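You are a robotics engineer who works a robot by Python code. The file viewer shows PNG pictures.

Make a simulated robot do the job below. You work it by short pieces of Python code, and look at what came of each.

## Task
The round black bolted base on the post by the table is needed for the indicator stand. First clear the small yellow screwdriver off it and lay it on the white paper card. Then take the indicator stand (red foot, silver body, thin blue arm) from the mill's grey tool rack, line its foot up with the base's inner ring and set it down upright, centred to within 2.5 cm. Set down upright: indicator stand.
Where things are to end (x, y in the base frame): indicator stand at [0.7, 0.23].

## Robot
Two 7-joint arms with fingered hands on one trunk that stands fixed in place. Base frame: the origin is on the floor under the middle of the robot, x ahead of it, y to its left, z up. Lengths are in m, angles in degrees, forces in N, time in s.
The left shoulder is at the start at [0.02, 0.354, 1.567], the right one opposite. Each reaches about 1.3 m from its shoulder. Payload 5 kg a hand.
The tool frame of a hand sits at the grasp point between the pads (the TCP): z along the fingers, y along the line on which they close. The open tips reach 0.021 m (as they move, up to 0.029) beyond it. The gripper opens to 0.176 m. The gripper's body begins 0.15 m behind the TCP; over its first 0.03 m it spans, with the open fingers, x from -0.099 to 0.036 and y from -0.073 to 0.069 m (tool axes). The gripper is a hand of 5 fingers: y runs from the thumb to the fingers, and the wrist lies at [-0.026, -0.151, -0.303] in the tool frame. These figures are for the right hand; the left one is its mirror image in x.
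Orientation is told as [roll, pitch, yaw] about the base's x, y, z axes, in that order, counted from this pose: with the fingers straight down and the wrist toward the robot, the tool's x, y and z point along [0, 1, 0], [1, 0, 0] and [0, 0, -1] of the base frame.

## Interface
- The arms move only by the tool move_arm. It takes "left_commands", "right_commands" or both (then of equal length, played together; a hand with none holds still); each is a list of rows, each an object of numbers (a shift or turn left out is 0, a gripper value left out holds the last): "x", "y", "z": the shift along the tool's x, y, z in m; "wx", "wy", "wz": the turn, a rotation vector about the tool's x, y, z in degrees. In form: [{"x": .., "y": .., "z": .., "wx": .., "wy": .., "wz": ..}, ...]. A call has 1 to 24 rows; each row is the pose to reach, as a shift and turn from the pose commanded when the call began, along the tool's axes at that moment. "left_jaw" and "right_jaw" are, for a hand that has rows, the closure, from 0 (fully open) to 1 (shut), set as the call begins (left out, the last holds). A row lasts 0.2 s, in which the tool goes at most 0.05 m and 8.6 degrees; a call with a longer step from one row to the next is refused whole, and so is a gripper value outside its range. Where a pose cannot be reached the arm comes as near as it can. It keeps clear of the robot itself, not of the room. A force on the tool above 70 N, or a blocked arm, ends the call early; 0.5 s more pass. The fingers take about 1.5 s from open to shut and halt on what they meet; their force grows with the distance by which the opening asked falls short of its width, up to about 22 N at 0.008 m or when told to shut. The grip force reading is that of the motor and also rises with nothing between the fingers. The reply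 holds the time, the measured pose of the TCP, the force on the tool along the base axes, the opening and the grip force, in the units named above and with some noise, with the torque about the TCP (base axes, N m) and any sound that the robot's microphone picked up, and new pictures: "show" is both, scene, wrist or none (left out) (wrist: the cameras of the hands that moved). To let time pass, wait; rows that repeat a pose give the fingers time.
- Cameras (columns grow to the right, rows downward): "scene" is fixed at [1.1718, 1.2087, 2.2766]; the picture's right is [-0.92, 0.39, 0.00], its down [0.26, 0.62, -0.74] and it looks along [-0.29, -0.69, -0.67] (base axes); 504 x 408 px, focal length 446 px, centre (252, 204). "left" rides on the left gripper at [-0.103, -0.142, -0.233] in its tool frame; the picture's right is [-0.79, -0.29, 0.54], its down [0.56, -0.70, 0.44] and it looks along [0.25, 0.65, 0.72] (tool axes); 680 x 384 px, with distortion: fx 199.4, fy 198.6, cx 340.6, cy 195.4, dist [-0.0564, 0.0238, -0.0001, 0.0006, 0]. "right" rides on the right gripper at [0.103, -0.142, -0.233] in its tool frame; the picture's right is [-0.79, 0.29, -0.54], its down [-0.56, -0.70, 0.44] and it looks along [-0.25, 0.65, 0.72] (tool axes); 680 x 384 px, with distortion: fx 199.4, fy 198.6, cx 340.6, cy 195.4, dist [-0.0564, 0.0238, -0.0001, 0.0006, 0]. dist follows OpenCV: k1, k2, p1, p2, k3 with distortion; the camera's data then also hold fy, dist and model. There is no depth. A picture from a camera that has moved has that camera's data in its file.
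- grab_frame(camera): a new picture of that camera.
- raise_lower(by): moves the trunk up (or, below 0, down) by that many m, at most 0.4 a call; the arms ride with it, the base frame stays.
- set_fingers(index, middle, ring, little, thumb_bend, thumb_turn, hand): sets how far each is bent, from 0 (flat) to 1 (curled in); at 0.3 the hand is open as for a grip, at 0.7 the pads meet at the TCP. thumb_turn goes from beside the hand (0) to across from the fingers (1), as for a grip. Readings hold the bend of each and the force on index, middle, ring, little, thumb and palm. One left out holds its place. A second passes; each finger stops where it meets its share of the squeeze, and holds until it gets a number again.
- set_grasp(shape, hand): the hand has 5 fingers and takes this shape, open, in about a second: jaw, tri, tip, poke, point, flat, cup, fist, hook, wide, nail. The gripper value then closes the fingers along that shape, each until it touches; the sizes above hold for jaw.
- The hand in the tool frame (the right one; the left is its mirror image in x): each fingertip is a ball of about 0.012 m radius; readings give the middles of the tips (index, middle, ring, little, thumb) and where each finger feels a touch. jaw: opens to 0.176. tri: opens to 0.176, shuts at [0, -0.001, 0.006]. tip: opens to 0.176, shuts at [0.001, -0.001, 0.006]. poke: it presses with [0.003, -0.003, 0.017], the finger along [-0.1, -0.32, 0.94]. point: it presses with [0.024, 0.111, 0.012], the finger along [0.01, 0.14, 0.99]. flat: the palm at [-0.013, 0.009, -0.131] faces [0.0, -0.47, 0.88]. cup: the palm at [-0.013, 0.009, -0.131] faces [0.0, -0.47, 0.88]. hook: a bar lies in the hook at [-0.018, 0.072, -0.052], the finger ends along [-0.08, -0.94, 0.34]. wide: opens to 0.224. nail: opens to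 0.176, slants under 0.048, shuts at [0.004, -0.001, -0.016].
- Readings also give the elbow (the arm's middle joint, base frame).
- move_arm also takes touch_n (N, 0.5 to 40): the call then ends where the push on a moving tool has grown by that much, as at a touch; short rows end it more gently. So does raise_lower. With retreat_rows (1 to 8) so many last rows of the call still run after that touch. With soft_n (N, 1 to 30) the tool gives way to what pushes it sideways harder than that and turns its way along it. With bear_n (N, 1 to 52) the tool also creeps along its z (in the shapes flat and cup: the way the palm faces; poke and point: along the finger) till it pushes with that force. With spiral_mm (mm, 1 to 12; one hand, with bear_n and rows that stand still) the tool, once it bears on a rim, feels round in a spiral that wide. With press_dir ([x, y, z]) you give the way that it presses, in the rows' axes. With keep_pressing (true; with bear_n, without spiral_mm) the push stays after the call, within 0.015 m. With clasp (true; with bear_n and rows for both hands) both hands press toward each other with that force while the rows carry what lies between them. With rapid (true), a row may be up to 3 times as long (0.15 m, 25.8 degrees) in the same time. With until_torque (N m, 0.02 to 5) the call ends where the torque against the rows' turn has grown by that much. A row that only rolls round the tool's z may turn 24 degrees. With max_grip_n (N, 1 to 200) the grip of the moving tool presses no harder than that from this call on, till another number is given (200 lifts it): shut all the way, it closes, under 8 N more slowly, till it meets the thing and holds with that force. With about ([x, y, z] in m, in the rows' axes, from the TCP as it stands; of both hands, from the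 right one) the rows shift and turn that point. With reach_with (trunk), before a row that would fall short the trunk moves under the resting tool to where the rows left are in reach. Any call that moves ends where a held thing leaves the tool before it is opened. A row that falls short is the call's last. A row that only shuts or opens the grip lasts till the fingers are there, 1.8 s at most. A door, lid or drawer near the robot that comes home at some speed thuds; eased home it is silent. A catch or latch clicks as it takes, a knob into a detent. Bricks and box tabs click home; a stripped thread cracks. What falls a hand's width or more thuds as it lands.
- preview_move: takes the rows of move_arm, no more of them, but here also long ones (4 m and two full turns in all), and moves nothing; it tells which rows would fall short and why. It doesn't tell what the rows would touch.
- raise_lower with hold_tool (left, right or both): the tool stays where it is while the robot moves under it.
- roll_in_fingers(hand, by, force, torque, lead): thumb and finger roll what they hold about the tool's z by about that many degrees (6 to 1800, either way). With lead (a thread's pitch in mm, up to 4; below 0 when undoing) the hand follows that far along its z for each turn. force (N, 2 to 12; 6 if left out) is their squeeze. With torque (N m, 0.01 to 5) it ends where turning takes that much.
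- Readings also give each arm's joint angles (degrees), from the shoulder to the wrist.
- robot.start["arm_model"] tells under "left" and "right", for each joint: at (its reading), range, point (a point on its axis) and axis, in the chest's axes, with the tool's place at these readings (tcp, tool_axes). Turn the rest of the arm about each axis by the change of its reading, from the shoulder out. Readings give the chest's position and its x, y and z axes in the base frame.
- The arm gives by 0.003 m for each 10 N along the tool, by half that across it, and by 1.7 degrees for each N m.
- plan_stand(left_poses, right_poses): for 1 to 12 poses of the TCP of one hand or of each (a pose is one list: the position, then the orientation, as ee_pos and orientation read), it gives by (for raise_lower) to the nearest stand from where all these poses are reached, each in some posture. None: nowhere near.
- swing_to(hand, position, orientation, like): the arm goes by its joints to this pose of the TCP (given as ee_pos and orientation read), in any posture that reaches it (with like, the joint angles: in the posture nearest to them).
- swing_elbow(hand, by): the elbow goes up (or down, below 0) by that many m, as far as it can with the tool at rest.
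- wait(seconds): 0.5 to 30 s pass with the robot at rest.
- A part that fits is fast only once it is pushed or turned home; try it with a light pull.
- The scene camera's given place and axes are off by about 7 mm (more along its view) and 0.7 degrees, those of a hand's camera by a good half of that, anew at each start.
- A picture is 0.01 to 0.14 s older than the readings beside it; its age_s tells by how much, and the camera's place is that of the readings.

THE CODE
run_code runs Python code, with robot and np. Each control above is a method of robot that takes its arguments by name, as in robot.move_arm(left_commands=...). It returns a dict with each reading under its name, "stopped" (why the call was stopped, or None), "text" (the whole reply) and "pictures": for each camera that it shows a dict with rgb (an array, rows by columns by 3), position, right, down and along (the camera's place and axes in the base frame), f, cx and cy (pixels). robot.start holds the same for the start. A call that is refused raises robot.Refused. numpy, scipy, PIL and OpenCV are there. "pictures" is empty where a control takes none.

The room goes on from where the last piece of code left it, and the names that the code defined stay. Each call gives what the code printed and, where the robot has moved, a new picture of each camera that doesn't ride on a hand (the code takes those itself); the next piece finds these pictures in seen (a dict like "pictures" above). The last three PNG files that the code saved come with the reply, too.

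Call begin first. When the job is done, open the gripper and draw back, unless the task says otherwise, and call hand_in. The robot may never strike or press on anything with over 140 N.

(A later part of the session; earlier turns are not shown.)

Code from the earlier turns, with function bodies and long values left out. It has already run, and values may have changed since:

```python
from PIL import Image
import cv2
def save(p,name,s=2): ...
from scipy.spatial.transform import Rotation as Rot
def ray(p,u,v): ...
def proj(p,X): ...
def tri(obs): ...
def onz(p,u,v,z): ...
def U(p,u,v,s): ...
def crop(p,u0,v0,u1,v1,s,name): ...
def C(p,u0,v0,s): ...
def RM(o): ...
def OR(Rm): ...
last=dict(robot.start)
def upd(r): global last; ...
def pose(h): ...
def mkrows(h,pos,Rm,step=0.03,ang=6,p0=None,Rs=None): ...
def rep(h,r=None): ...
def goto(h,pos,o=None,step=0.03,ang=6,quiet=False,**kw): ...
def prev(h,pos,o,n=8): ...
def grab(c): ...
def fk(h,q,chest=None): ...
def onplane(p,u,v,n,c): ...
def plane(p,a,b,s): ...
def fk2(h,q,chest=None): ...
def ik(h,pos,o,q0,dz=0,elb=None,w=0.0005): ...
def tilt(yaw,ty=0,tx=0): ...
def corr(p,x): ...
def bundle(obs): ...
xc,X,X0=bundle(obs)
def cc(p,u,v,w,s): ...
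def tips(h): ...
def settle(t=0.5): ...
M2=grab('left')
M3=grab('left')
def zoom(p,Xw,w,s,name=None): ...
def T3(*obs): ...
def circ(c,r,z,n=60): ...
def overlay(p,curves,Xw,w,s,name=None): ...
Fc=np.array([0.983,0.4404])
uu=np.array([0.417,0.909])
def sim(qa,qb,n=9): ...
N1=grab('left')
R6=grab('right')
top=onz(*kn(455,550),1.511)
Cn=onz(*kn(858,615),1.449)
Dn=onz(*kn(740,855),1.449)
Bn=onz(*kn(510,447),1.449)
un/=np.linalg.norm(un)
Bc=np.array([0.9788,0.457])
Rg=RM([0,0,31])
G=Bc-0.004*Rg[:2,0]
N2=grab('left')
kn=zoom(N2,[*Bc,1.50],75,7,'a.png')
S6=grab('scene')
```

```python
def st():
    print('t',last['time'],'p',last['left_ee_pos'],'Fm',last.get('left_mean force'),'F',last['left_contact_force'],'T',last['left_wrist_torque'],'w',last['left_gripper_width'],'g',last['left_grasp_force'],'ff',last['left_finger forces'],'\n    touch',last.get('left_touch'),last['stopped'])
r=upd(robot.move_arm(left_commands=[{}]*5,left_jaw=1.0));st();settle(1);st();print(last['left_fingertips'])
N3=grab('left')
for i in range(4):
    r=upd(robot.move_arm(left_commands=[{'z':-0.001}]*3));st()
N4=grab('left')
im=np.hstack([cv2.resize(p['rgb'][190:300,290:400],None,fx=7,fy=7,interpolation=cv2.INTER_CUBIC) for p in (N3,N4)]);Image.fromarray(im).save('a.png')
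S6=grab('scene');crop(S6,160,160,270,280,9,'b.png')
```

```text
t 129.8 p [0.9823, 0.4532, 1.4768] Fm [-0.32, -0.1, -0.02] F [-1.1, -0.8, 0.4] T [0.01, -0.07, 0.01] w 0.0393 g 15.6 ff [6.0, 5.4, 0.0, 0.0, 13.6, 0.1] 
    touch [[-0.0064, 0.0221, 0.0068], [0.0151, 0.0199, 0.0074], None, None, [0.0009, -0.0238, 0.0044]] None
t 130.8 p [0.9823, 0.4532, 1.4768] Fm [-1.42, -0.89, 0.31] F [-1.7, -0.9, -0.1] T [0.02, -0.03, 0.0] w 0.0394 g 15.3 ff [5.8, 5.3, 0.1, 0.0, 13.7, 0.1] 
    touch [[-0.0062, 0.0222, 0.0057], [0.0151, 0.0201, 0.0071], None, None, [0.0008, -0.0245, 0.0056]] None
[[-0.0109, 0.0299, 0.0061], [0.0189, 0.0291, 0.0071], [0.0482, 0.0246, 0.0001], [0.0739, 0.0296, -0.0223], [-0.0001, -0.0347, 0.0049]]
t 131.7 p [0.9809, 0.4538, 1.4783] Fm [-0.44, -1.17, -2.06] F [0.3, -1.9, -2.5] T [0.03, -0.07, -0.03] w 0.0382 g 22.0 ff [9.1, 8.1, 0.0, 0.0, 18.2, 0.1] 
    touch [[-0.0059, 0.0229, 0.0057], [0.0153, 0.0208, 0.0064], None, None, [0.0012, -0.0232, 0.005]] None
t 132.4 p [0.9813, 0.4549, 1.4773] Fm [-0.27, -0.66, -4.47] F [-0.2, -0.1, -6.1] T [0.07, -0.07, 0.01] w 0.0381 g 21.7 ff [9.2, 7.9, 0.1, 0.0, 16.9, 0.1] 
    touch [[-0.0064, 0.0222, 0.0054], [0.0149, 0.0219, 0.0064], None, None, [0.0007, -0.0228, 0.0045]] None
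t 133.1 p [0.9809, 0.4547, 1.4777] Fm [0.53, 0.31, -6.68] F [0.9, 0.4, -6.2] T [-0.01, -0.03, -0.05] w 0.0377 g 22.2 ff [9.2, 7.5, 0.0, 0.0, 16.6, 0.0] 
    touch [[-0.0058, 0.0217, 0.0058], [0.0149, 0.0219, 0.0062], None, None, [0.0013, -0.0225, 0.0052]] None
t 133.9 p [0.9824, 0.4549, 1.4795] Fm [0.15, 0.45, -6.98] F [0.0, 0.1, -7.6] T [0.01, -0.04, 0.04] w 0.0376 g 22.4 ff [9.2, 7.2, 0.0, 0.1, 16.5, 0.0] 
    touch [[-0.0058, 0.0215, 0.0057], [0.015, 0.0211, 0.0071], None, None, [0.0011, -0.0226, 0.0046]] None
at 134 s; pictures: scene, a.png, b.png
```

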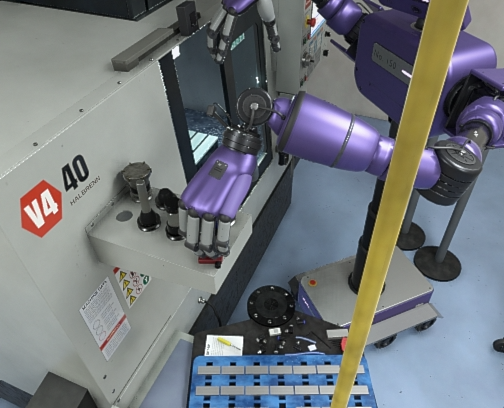

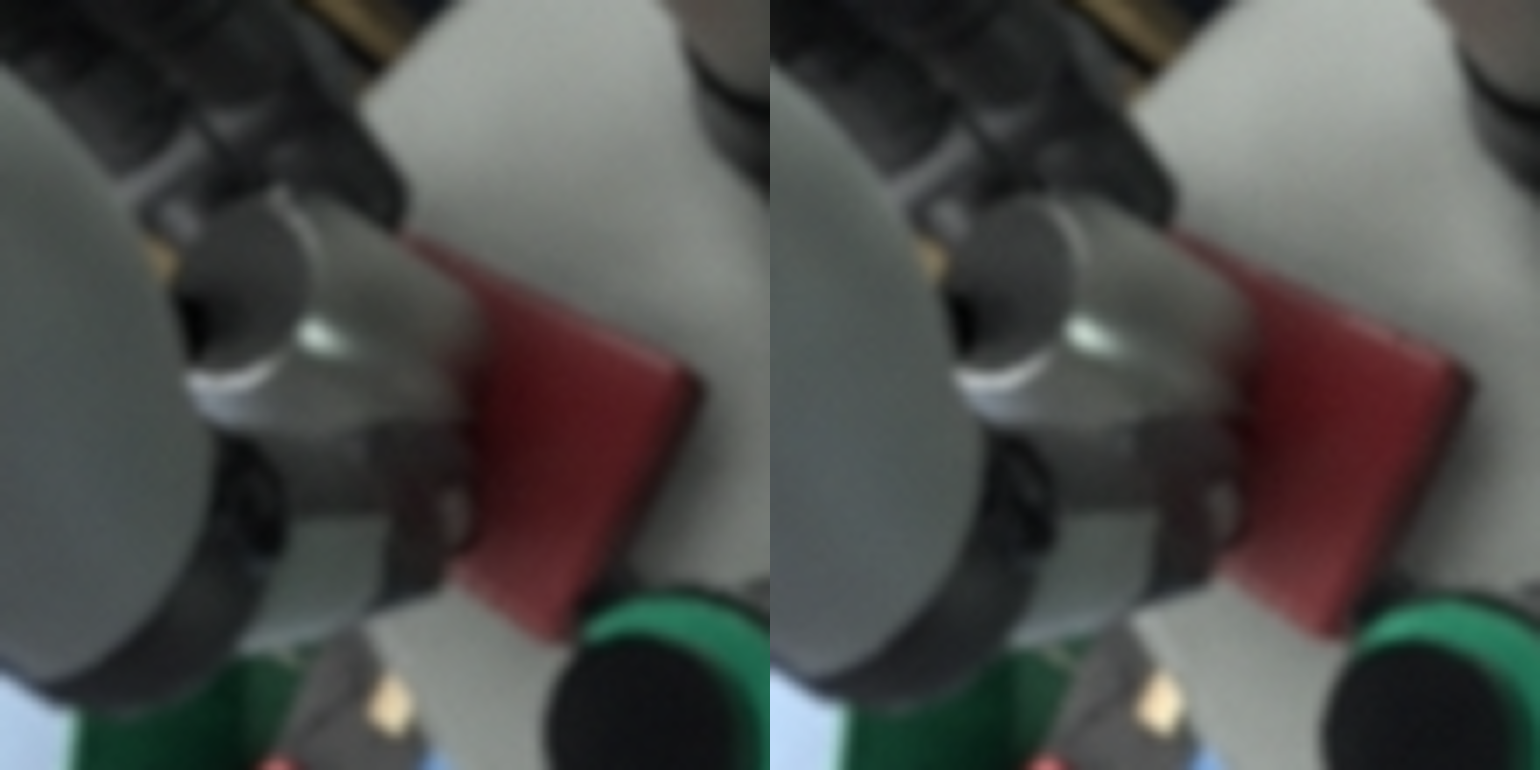

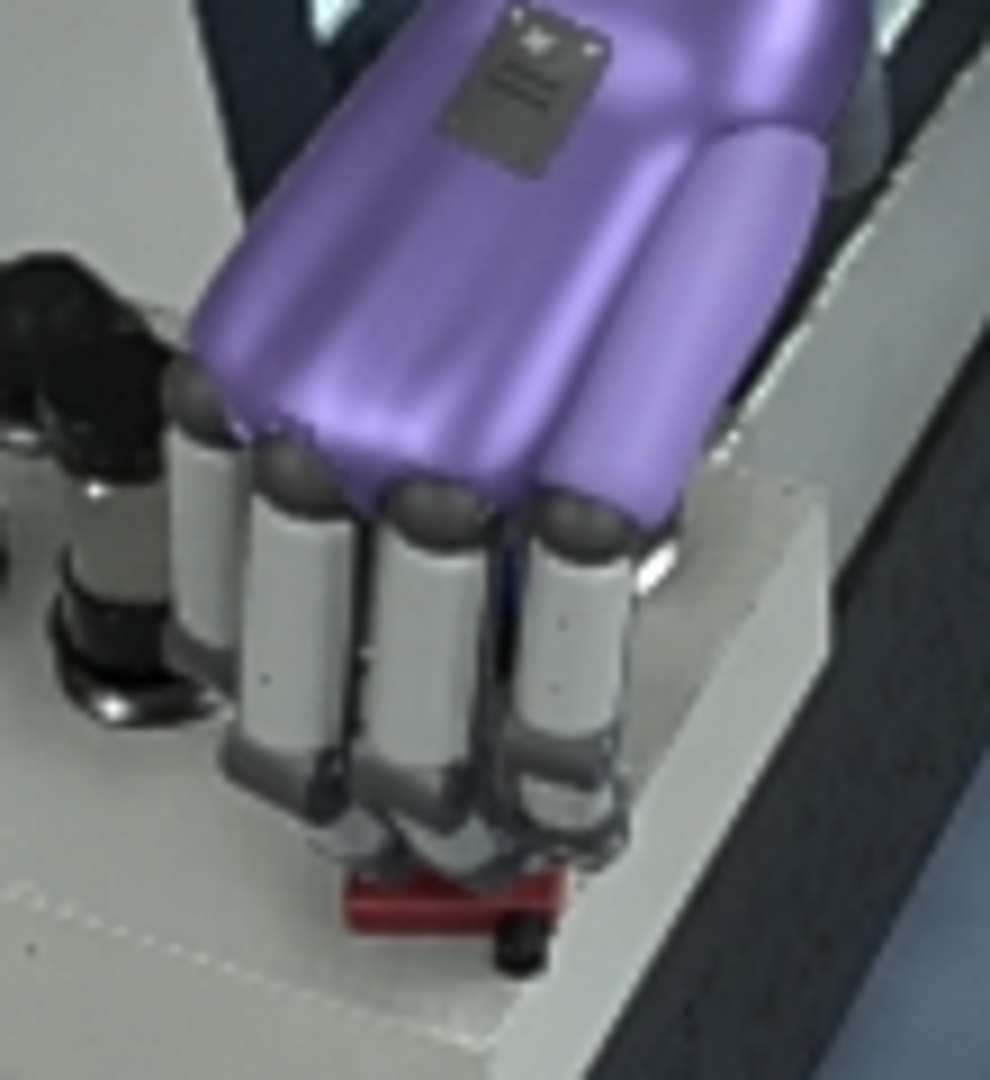

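```python
def redstat(p):
    im=p['rgb'][200:320,320:420].astype(float);m=(im[...,0]>1.5*im[...,1])&(im[...,0]>1.4*im[...,2])&(im[...,0]>45)
    ys,xs=np.nonzero(m);return len(xs),round(xs.mean()+320,2),round(ys.mean()+200,2)
print(redstat(N3),redstat(N4))
for i in range(4):
    r=upd(robot.move_arm(left_commands=[{'z':-0.001}]*3));st();N5=grab('left');print(redstat(N5))
im=np.hstack([cv2.resize(p['rgb'][190:300,290:400],None,fx=7,fy=7,interpolation=cv2.INTER_CUBIC) for p in (N3,N5)]);Image.fromarray(im).save('a.png')
S6=grab('scene');crop(S6,160,160,270,280,9,'b.png')
```

```text
(1129, np.float64(363.44), np.float64(262.43)) (1194, np.float64(363.74), np.float64(261.69))
t 134.7 p [0.9813, 0.4541, 1.4798] Fm [0.08, -0.14, -7.31] F [0.0, 0.8, -9.1] T [-0.01, -0.02, -0.05] w 0.0376 g 21.3 ff [9.3, 7.2, 0.1, 0.0, 16.5, 0.0] 
    touch [[-0.0057, 0.0223, 0.0065], [0.0151, 0.02, 0.007], None, None, [0.0016, -0.0234, 0.0046]] None
(1183, np.float64(363.8), np.float64(261.69))
t 135.4 p [0.9811, 0.4535, 1.481] Fm [-0.07, 0.06, -8.56] F [0.3, 0.6, -8.7] T [-0.02, -0.07, 0.01] w 0.0376 g 21.9 ff [9.3, 7.2, 0.0, 0.0, 16.5, 0.0] 
    touch [[-0.0065, 0.0218, 0.0054], [0.0147, 0.0214, 0.007], None, None, [0.0011, -0.0226, 0.0046]] None
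(1152, np.float64(363.71), np.float64(261.86))
t 136.1 p [0.9806, 0.4537, 1.4823] Fm [0.07, 0.14, -8.94] F [-0.9, 0.0, -8.5] T [-0.01, -0.05, 0.04] w 0.0376 g 22.1 ff [9.3, 7.2, 0.0, 0.0, 16.5, 0.0] 
    touch [[-0.0061, 0.0218, 0.007], [0.0152, 0.0212, 0.0069], None, None, [0.0007, -0.023, 0.0055]] None
(1181, np.float64(363.89), np.float64(261.57))
t 136.8 p [0.9829, 0.454, 1.4832] Fm [-0.02, 0.16, -8.63] F [-0.1, 0.5, -9.3] T [-0.04, -0.01, 0.01] w 0.0377 g 21.8 ff [9.4, 8.7, 0.1, 0.0, 16.9, 0.0] 
    touch [[-0.0068, 0.0221, 0.0069], [0.0146, 0.0216, 0.0073], None, None, [0.0019, -0.0231, 0.0053]] None
(1131, np.float64(363.65), np.float64(262.3))
at 137 s; pictures: scene, a.png, b.png
```

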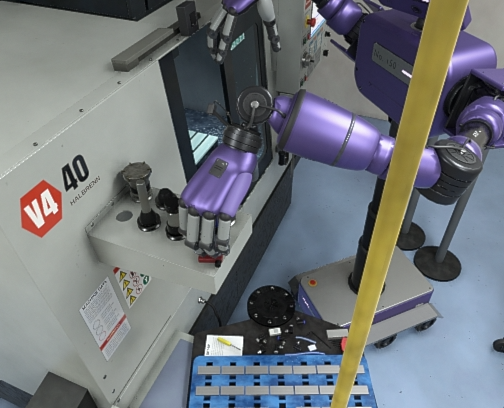

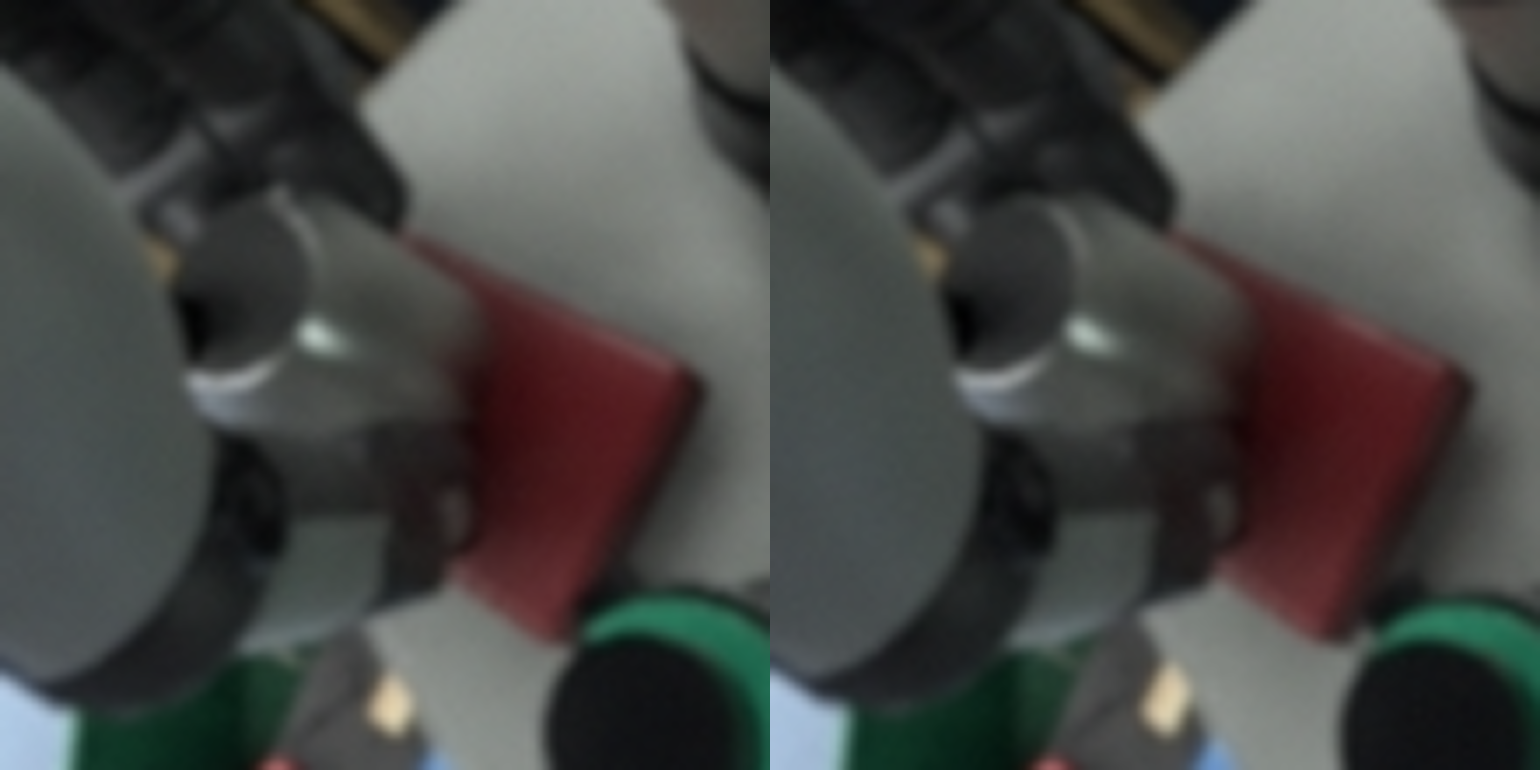

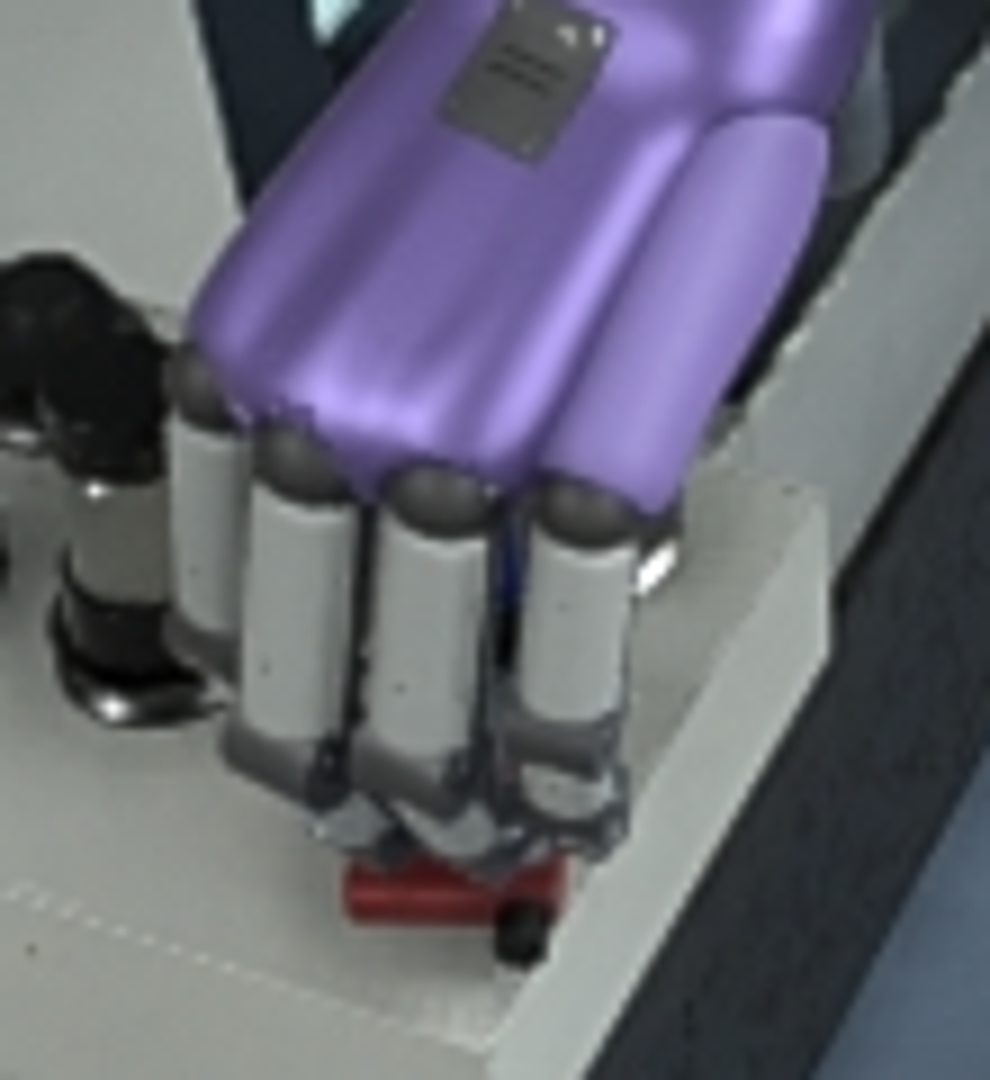

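```python
r=upd(robot.move_arm(left_commands=[{'z':-0.001*(i+1)} for i in range(4)]));st()
for i in range(3):
    settle(5);st();N6=grab('left');print(redstat(N6))
im=np.hstack([cv2.resize(p['rgb'][190:300,290:400],None,fx=7,fy=7,interpolation=cv2.INTER_CUBIC) for p in (N5,N6)]);Image.fromarray(im).save('a.png')
S6=grab('scene');crop(S6,160,160,270,280,9,'b.png')
R6=grab('right');crop(R6,110,0,260,130,7,'c.png')
```

```text
t 138.1 p [0.981, 0.4528, 1.4907] Fm None F [-0.1, -0.7, -9.4] T [0.01, -0.04, 0.02] w 0.0377 g 22.5 ff [9.5, 8.8, 0.0, 0.0, 17.0, 0.1] 
    touch [[-0.0067, 0.0214, 0.0068], [0.0155, 0.0205, 0.0075], None, None, [0.0012, -0.0235, 0.005]] None
t 143.1 p [0.981, 0.4544, 1.4918] Fm [0.06, 0.18, -8.88] F [0.1, 0.5, -7.9] T [0.0, -0.07, -0.01] w 0.037 g 22.0 ff [9.4, 8.4, 0.0, 0.1, 16.5, 0.1] 
    touch [[-0.0058, 0.0223, 0.0071], [0.0151, 0.0209, 0.0069], None, None, [0.0025, -0.0226, 0.005]] None
(1135, np.float64(363.95), np.float64(262.35))
t 148.1 p [0.981, 0.4543, 1.4918] Fm [-0.04, 0.07, -8.79] F [-0.1, 1.1, -9.0] T [-0.05, -0.01, -0.03] w 0.0365 g 22.5 ff [9.6, 9.0, 0.0, 0.0, 16.7, 0.1] 
    touch [[-0.0066, 0.0217, 0.0075], [0.0152, 0.0204, 0.0072], None, None, [0.001, -0.0244, 0.0057]] None
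(1160, np.float64(364.39), np.float64(261.76))
t 153.1 p [0.981, 0.4543, 1.4918] Fm [0.17, 0.02, -8.77] F [0.5, 0.2, -9.1] T [-0.05, -0.04, -0.03] w 0.0371 g 22.0 ff [9.7, 9.4, 0.0, 0.0, 17.0, 0.1] 
    touch [[-0.006, 0.022, 0.0071], [0.0146, 0.0211, 0.0077], None, None, [0.0011, -0.0245, 0.0052]] None
(1180, np.float64(364.05), np.float64(261.86))
at 153 s; pictures: scene, a.png, b.png, c.png
```

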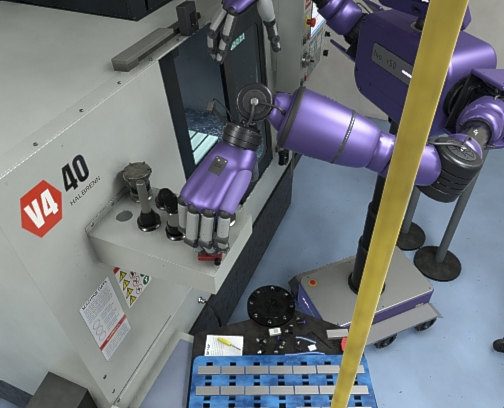

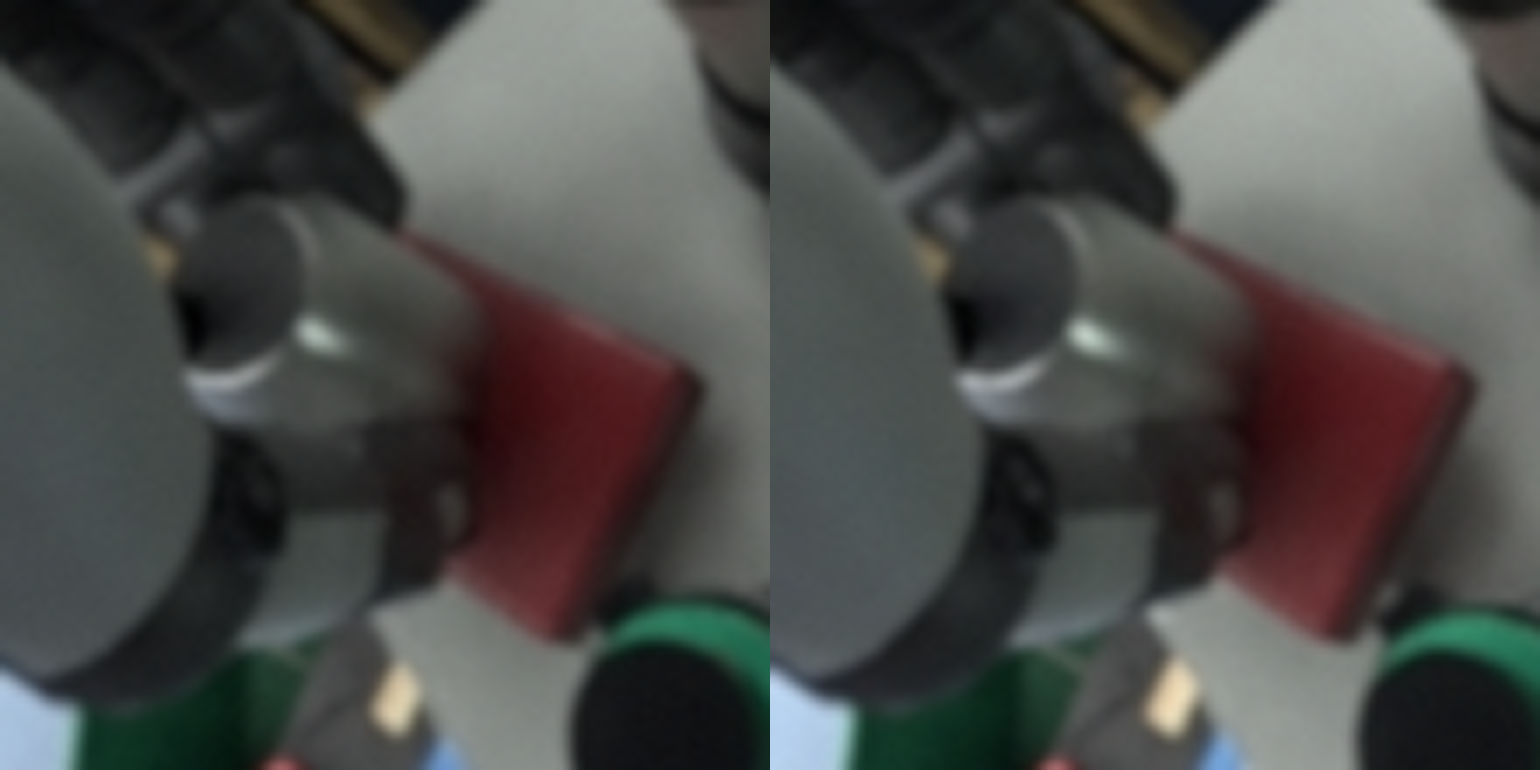

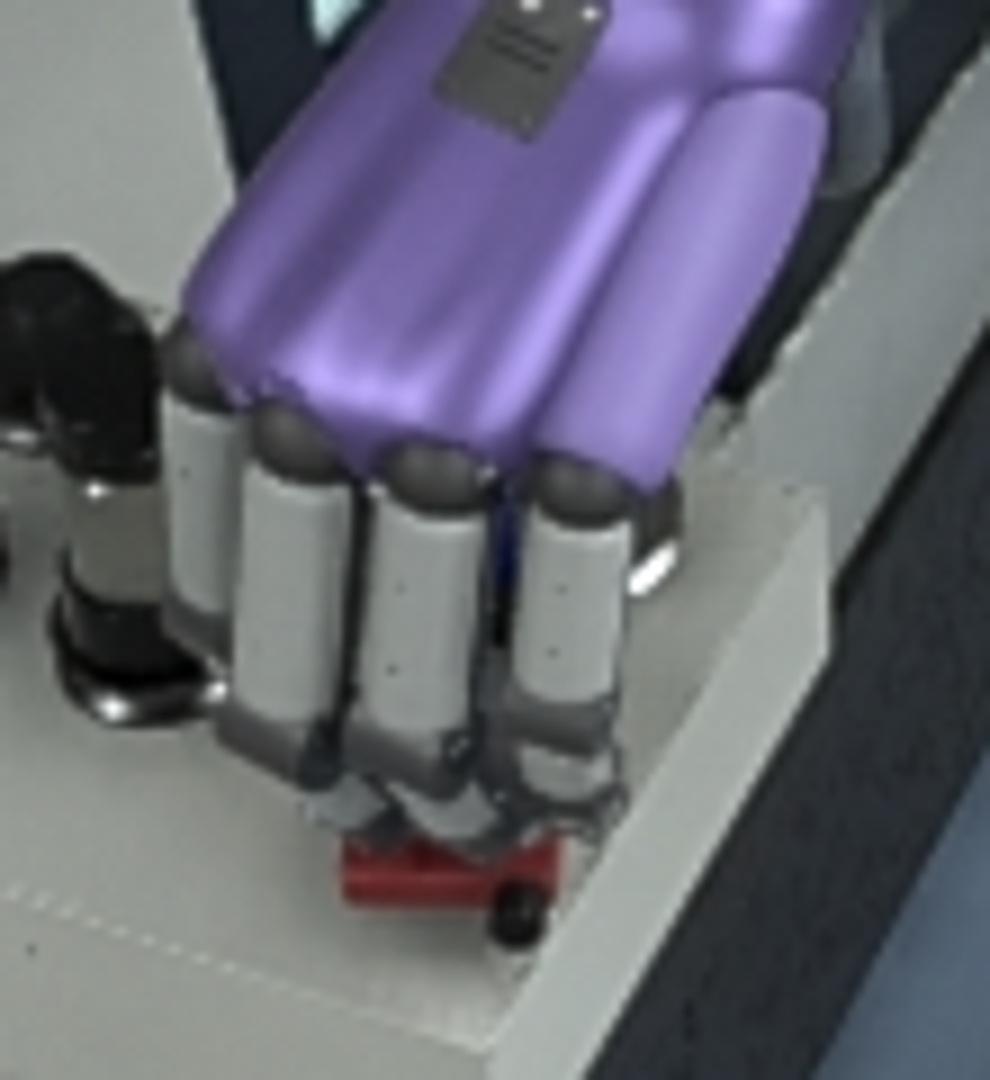

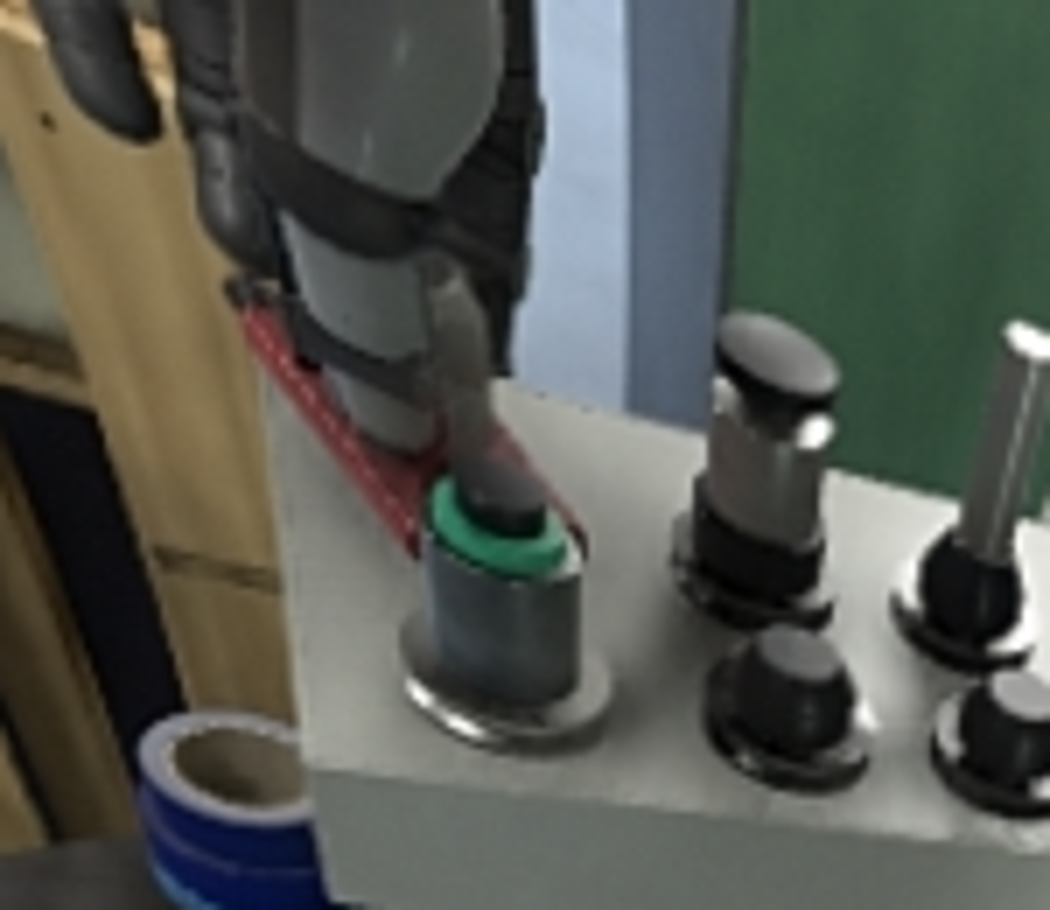

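```python
r=upd(robot.move_arm(left_commands=[{'z':0.001*(i+1)} for i in range(6)]));st()
for i in range(16):
    r=upd(robot.move_arm(left_commands=[{'z':0.001}]*3))
    N7=grab('left');print(last['left_ee_pos'],last['left_mean force'],last['left_grasp_force'],last['left_finger forces'],redstat(N7))
    if last['left_mean force'][2]>13 or last['left_ee_pos'][2]<1.472 or r['stopped']: break
```

```text
t 154.9 p [0.9812, 0.4545, 1.485] Fm None F [0.3, 0.4, -8.7] T [-0.03, -0.03, 0.04] w 0.0371 g 21.8 ff [9.6, 9.4, 0.1, 0.0, 17.1, 0.0] 
    touch [[-0.0061, 0.022, 0.007], [0.0153, 0.0208, 0.0065], None, None, [0.0005, -0.0236, 0.005]] None
[0.9812, 0.453, 1.484] [-0.08, 0.3, -8.77] 21.6 [9.7, 9.4, 0.0, 0.0, 16.9, 0.0] (1128, np.float64(363.79), np.float64(262.31))
[0.9813, 0.4528, 1.4826] [0.23, -0.03, -8.95] 22.7 [9.7, 9.4, 0.0, 0.0, 17.0, 0.0] (1171, np.float64(363.78), np.float64(262.23))
[0.9816, 0.4533, 1.4822] [-0.11, 0.38, -8.6] 22.1 [9.8, 9.4, 0.0, 0.0, 17.0, 0.1] (1189, np.float64(363.86), np.float64(262.09))
[0.9821, 0.4535, 1.4815] [0.01, 0.07, -8.9] 22.8 [9.8, 9.4, 0.0, 0.0, 17.0, 0.1] (1155, np.float64(363.73), np.float64(262.23))
[0.9823, 0.4542, 1.48] [-0.01, 0.0, -9.24] 22.0 [9.0, 9.3, 0.0, 0.0, 17.3, 0.1] (1149, np.float64(363.75), np.float64(262.2))
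[0.9816, 0.4528, 1.4801] [-0.01, -0.49, -9.05] 21.4 [8.4, 9.2, 0.0, 0.0, 17.4, 0.0] (1149, np.float64(363.42), np.float64(262.55))
[0.9822, 0.4529, 1.4781] [0.42, 0.08, -8.6] 22.0 [8.4, 9.2, 0.1, 0.0, 17.3, 0.0] (1073, np.float64(363.03), np.float64(263.11))
[0.9807, 0.4542, 1.4782] [0.28, 0.17, -6.19] 22.6 [8.5, 9.8, 0.0, 0.1, 17.6, 0.0] (1119, np.float64(363.14), np.float64(262.68))
[0.9808, 0.4544, 1.4782] [-0.41, -0.36, -5.08] 22.1 [8.8, 9.2, 0.0, 0.1, 18.0, 0.0] (1103, np.float64(363.22), np.float64(262.65))
[0.9808, 0.4544, 1.4781] [-0.07, -0.69, -3.14] 21.6 [9.1, 9.4, 0.1, 0.0, 18.1, 0.0] (1168, np.float64(363.39), np.float64(262.31))
[0.9807, 0.4544, 1.478] [0.24, -0.8, -0.4] 21.8 [9.3, 9.6, 0.0, 0.1, 18.2, 0.0] (1122, np.float64(363.2), np.float64(262.48))
[0.9809, 0.4543, 1.4778] [-0.42, 0.37, 3.13] 22.4 [9.0, 9.9, 0.0, 0.0, 19.3, 0.0] (1176, np.float64(363.32), np.float64(262.2))
[0.9809, 0.4543, 1.4777] [-1.07, 0.12, 5.58] 22.2 [9.1, 10.1, 0.0, 0.1, 19.6, 0.0] (1154, np.float64(363.25), np.float64(262.31))
[0.9807, 0.4543, 1.4777] [1.28, 0.67, 6.85] 21.6 [10.2, 10.4, 0.1, 0.0, 19.1, 0.0] (1144, np.float64(363.15), np.float64(262.32))
[0.9807, 0.4543, 1.4777] [0.98, -0.2, 6.68] 21.6 [10.1, 10.3, 0.0, 0.0, 19.1, 0.0] (1103, np.float64(362.92), np.float64(262.68))
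[0.9816, 0.4536, 1.4771] [-0.66, 0.45, 8.75] 21.7 [10.4, 10.3, 0.0, 0.0, 19.4, 0.1] (1121, np.float64(363.09), np.float64(262.59))
at 166 s; pictures: scene
```

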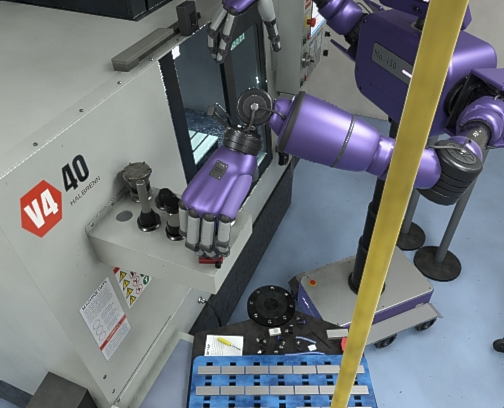

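```python
nd=0
for i in range(8):
    r=upd(robot.move_arm(left_commands=[{'z':0.001}]*3));nd+=1
    N7=grab('left');print(last['left_ee_pos'],last['left_mean force'],last['left_grasp_force'],last['left_finger forces'],redstat(N7))
    if last['left_mean force'][2]>16 or last['left_ee_pos'][2]<1.473 or r['stopped']: break
print('back')
for i in range(14):
    r=upd(robot.move_arm(left_commands=[{'z':-0.001}]*3))
    print(last['left_ee_pos'],last['left_mean force'],last['left_grasp_force'],last['left_finger forces'])
    if last['left_mean force'][2]<0: break
```

```text
[0.9815, 0.4536, 1.4771] [1.37, 0.61, 10.48] 21.6 [11.6, 10.3, 0.0, 0.0, 18.8, 0.0] (1091, np.float64(362.72), np.float64(263.11))
[0.9814, 0.4535, 1.477] [1.97, 0.83, 12.59] 21.8 [12.0, 10.8, 0.1, 0.0, 18.8, 0.0] (1132, np.float64(362.91), np.float64(262.49))
[0.9814, 0.4535, 1.4769] [2.29, 0.99, 13.69] 21.9 [12.2, 11.1, 0.0, 0.1, 19.0, 0.1] (1135, np.float64(362.76), np.float64(262.82))
[0.9813, 0.4535, 1.4769] [2.78, 0.8, 15.07] 21.6 [12.4, 11.1, 0.0, 0.1, 19.1, 0.1] (1107, np.float64(362.87), np.float64(262.68))
[0.9813, 0.4535, 1.4768] [2.59, 1.32, 16.74] 21.7 [12.5, 11.5, 0.1, 0.0, 19.3, 0.0] (1117, np.float64(362.81), np.float64(262.67))
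back
[0.9813, 0.4535, 1.4768] [2.83, 1.26, 15.07] 21.8 [12.5, 11.4, 0.0, 0.1, 19.1, 0.0]
[0.9813, 0.4535, 1.4769] [2.47, 1.16, 13.35] 21.8 [12.5, 11.3, 0.0, 0.0, 18.9, 0.0]
[0.9813, 0.4535, 1.4769] [2.42, 0.55, 12.2] 21.3 [12.2, 11.1, 0.0, 0.0, 18.8, 0.0]
[0.9813, 0.4535, 1.477] [1.77, 1.06, 10.5] 22.2 [12.2, 10.9, 0.0, 0.0, 18.6, 0.1]
[0.9814, 0.4535, 1.477] [1.88, 0.45, 8.82] 21.9 [12.1, 10.6, 0.0, 0.0, 18.7, 0.1]
[0.9815, 0.4535, 1.4771] [-0.38, 0.98, 7.31] 22.1 [11.2, 10.3, 0.0, 0.0, 18.9, 0.0]
[0.9816, 0.4536, 1.4771] [-0.43, 0.63, 5.96] 22.0 [11.1, 10.2, 0.1, 0.1, 19.1, 0.0]
[0.9812, 0.4541, 1.4771] [0.98, 0.41, 4.38] 22.3 [11.7, 8.4, 0.0, 0.1, 18.2, 0.0]
[0.9814, 0.4541, 1.4772] [-0.5, -0.19, 2.55] 21.9 [11.2, 8.3, 0.0, 0.0, 19.0, 0.0]
[0.9799, 0.4536, 1.4785] [0.7, 0.05, 1.04] 22.5 [11.7, 8.2, 0.0, 0.0, 18.2, 0.0]
[0.9799, 0.4536, 1.4784] [1.04, -0.34, 0.62] 22.6 [11.6, 8.2, 0.0, 0.0, 18.3, 0.0]
[0.98, 0.4534, 1.4785] [-0.6, 2.1, -0.67] 22.3 [10.9, 8.5, 0.0, 0.1, 17.7, 0.0]
at 178 s; pictures: scene
```

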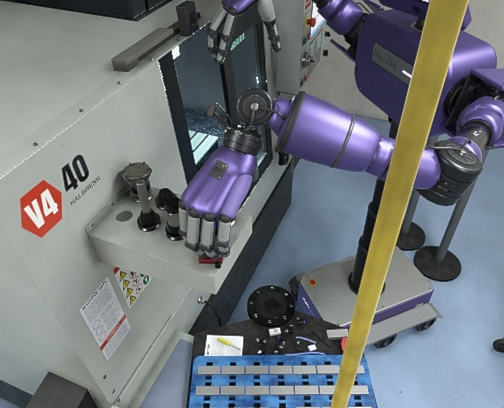

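```python
for i in range(6):
    r=upd(robot.move_arm(left_commands=[{'z':-0.001}]*3))
    print(last['left_ee_pos'],last['left_mean force'],last['left_grasp_force'],last['left_finger forces'])
def smooth(pos,o=(0,0,31),n=24,h='left',**kw):
    p0,Rs=pose(h);d=Rs.T@(np.array(pos)-p0);w=Rot.from_matrix(Rs.T@RM(o)).as_rotvec(degrees=True)
    rows=[dict(zip(['x','y','z','wx','wy','wz'],map(float,np.r_[d,w]*(1-np.cos(np.pi*(i+1)/n))/2))) for i in range(n)]
    r=upd(robot.move_arm(**{h+'_commands':rows},**kw));rep(h);p=grab('left');print('  red',redstat(p));return r,p
N8=grab('left');print(redstat(N8))
r=upd(robot.move_arm(left_commands=[{'z':-0.03*(1-np.cos(np.pi*(i+1)/24))/2} for i in range(24)]));settle();st();N9=grab('left');print(redstat(N9))
WP=[[0.88,0.55,1.51],[0.78,0.61,1.50],[0.78,0.61,1.3],[0.75,0.55,1.1],[0.72,0.42,0.95],[0.703,0.23,0.87],[0.703,0.23,0.80]]
p0,Rs=pose('left');rows=[];pp=p0
for wpt in WP:
    for s in (1/3,2/3,1):
        d=Rs.T@(pp+(np.array(wpt)-pp)*s-p0);rows.append(dict(zip('xyz',map(float,d))))
    pp=np.array(wpt)
print(robot.preview_move(left_commands=rows)['text'])
```

```text
[0.9814, 0.4544, 1.4782] [-0.24, 1.09, -3.89] 22.0 [11.0, 7.7, 0.0, 0.0, 17.7, 0.0]
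[0.9815, 0.4547, 1.4783] [-0.07, -0.33, -6.16] 21.6 [10.7, 7.6, 0.1, 0.0, 17.5, 0.1]
[0.9815, 0.4535, 1.4785] [0.1, -0.39, -8.64] 22.4 [10.6, 7.2, 0.0, 0.1, 16.9, 0.0]
[0.9823, 0.4538, 1.4799] [-0.33, -0.09, -8.83] 22.3 [11.3, 8.0, 0.1, 0.0, 16.9, 0.1]
[0.9823, 0.4534, 1.4804] [0.54, 0.26, -8.58] 21.8 [11.8, 9.0, 0.0, 0.1, 17.1, 0.1]
[0.9826, 0.4531, 1.4815] [0.07, -0.08, -8.36] 22.0 [11.5, 9.3, 0.1, 0.0, 17.3, 0.0]
(1173, np.float64(363.99), np.float64(261.7))
t 188.1 p [0.9812, 0.4537, 1.5116] Fm [0.3, 0.14, -8.95] F [0.4, -0.6, -8.2] T [-0.01, -0.08, -0.01] w 0.0359 g 21.8 ff [9.3, 9.3, 0.0, 0.0, 17.8, 0.0] 
    touch [[-0.0058, 0.0223, 0.006], [0.015, 0.0216, 0.0078], None, None, [0.0021, -0.0237, 0.0053]] None
(1199, np.float64(364.53), np.float64(261.77))
every row is in reach
left fingertips at the last pose, as now bent (base frame): [[0.735, 0.237, 0.794], [0.72, 0.263, 0.791], [0.701, 0.285, 0.799], [0.691, 0.309, 0.821], [0.674, 0.214, 0.794]]
at 188 s; pictures: scene
```

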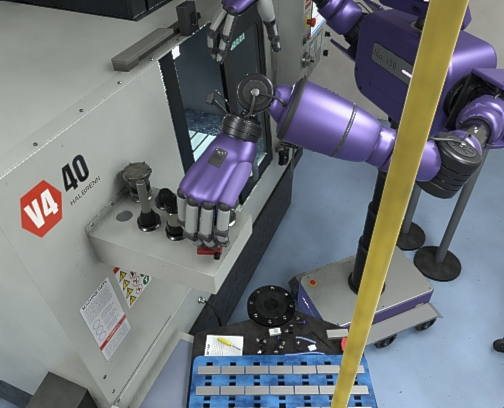

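```python
def ok(r,p):
    n,u,v=redstat(p); return (not r['stopped']) and abs(u-364)<3 and abs(v-262)<3 and last['left_contact_force'][2]<-6
r,p=smooth([0.91,0.56,1.512])
if ok(r,p): r,p=smooth([0.78,0.61,1.50])
save(p,'left.png',2)
```

```text
stop: None | pos [0.9097, 0.5604, 1.5127] [0.2, 0.0, 31.4] F [0.5, 0.4, -8.8] T [-0.01, -0.07, 0.01] w 0.0359 g 21.9 
  q [102.6, 49.1, -78.8, 80.8, 61.6, -92.8, 57.5] elb [0.3641, 0.7088, 1.6572] ff [9.9, 8.9, 0.0, 0.0, 17.6, 0.1]
  red (1256, np.float64(368.08), np.float64(260.44))
at 193 s; pictures: scene, left.png
```

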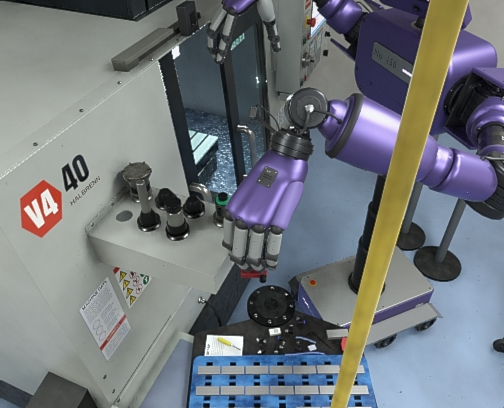

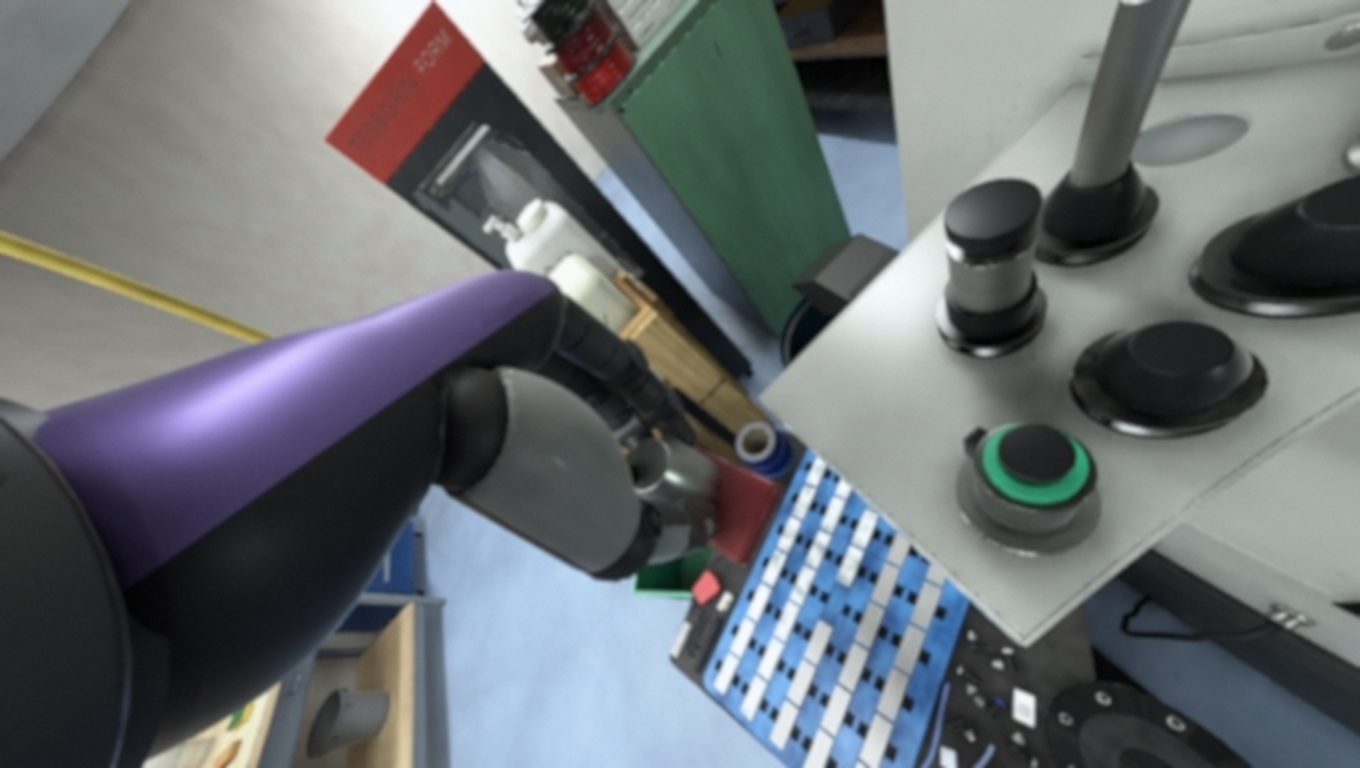

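```python
def cmp(*ps):
    ims=[]
    for p in ps:
        im=cv2.resize(p['rgb'][200:300,300:400],None,fx=6,fy=6,interpolation=cv2.INTER_CUBIC).copy()
        for g in range(0,600,120): im[g,:]=(255,255,0);im[:,g]=(255,255,0)
        ims.append(im)
    Image.fromarray(np.hstack(ims)).save('a.png')
N10=p;cmp(N5,N9,N10);st();print(last['left_fingertips'])
```

```text
t 193.2 p [0.9097, 0.5604, 1.5127] Fm None F [0.5, 0.4, -8.8] T [-0.01, -0.07, 0.01] w 0.0359 g 21.9 ff [9.9, 8.9, 0.0, 0.0, 17.6, 0.1] 
    touch [[-0.0064, 0.0219, 0.0069], [0.0147, 0.0209, 0.0065], None, None, [0.0002, -0.0235, 0.0054]] None
[[-0.0111, 0.0295, 0.0057], [0.0185, 0.0305, 0.0077], [0.0482, 0.0246, 0.0001], [0.0739, 0.0296, -0.0223], [0.0007, -0.0336, 0.0053]]
at 193 s; pictures: a.png
```

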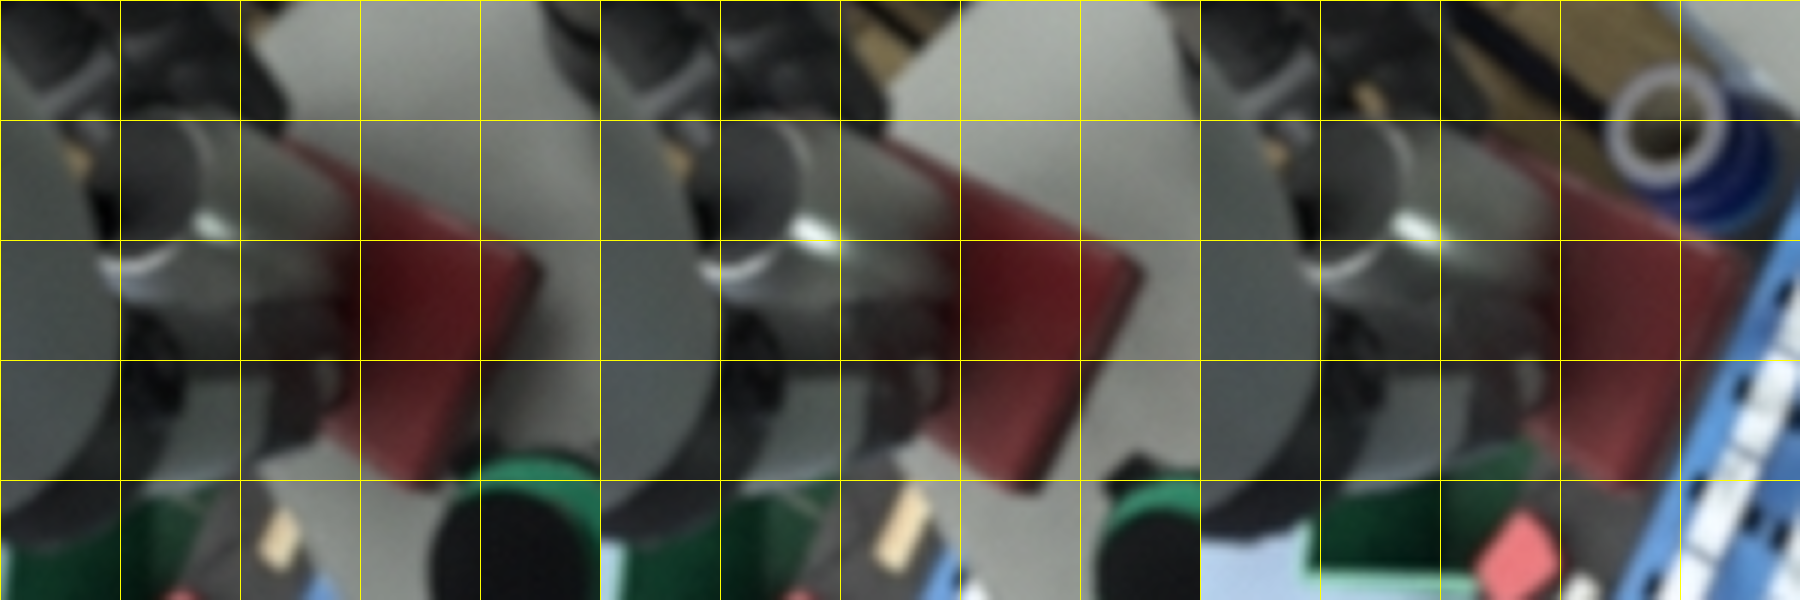

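```python
def ok(r): return (not r['stopped']) and last['left_contact_force'][2]<-6 and last['left_gripper_width']>0.034
ps=[]
for wpt in [[0.78,0.61,1.50],[0.78,0.61,1.33],[0.76,0.57,1.16]]:
    r,p=smooth(wpt);ps.append(p)
    if not ok(r): break
cmp(*ps)
```

```text
stop: None | pos [0.7796, 0.6106, 1.4975] [-0.2, 0.0, 30.9] F [0.6, -0.1, -8.6] T [-0.08, 0.0, 0.0] w 0.0367 g 21.7 
  q [103.1, 65.0, -77.9, 101.0, 65.6, -95.5, 60.9] elb [0.2563, 0.7898, 1.6305] ff [10.5, 9.3, 0.0, 0.0, 17.7, 0.1]
  red (1056, np.float64(369.88), np.float64(254.5))
stop: None | pos [0.7793, 0.609, 1.3317] [-0.2, 0.1, 30.9] F [0.5, 0.2, -8.8] T [0.0, -0.06, -0.01] w 0.0364 g 21.7 
  q [91.2, 69.2, -82.4, 107.1, 58.1, -83.7, 68.6] elb [0.2317, 0.8079, 1.5765] ff [10.7, 9.4, 0.0, 0.0, 17.2, 0.1]
  red (996, np.float64(370.36), np.float64(253.79))
stop: None | pos [0.7604, 0.572, 1.1585] [0.3, -0.1, 30.9] F [-0.1, -0.1, -8.9] T [-0.08, 0.0, -0.01] w 0.0356 g 22.0 
  q [80.8, 67.9, -89.9, 110.9, 46.0, -74.9, 81.6] elb [0.2396, 0.8035, 1.5296] ff [12.1, 10.9, 0.0, 0.0, 17.3, 0.0]
  red (949, np.float64(371.01), np.float64(253.96))
at 210 s; pictures: scene, a.png
```

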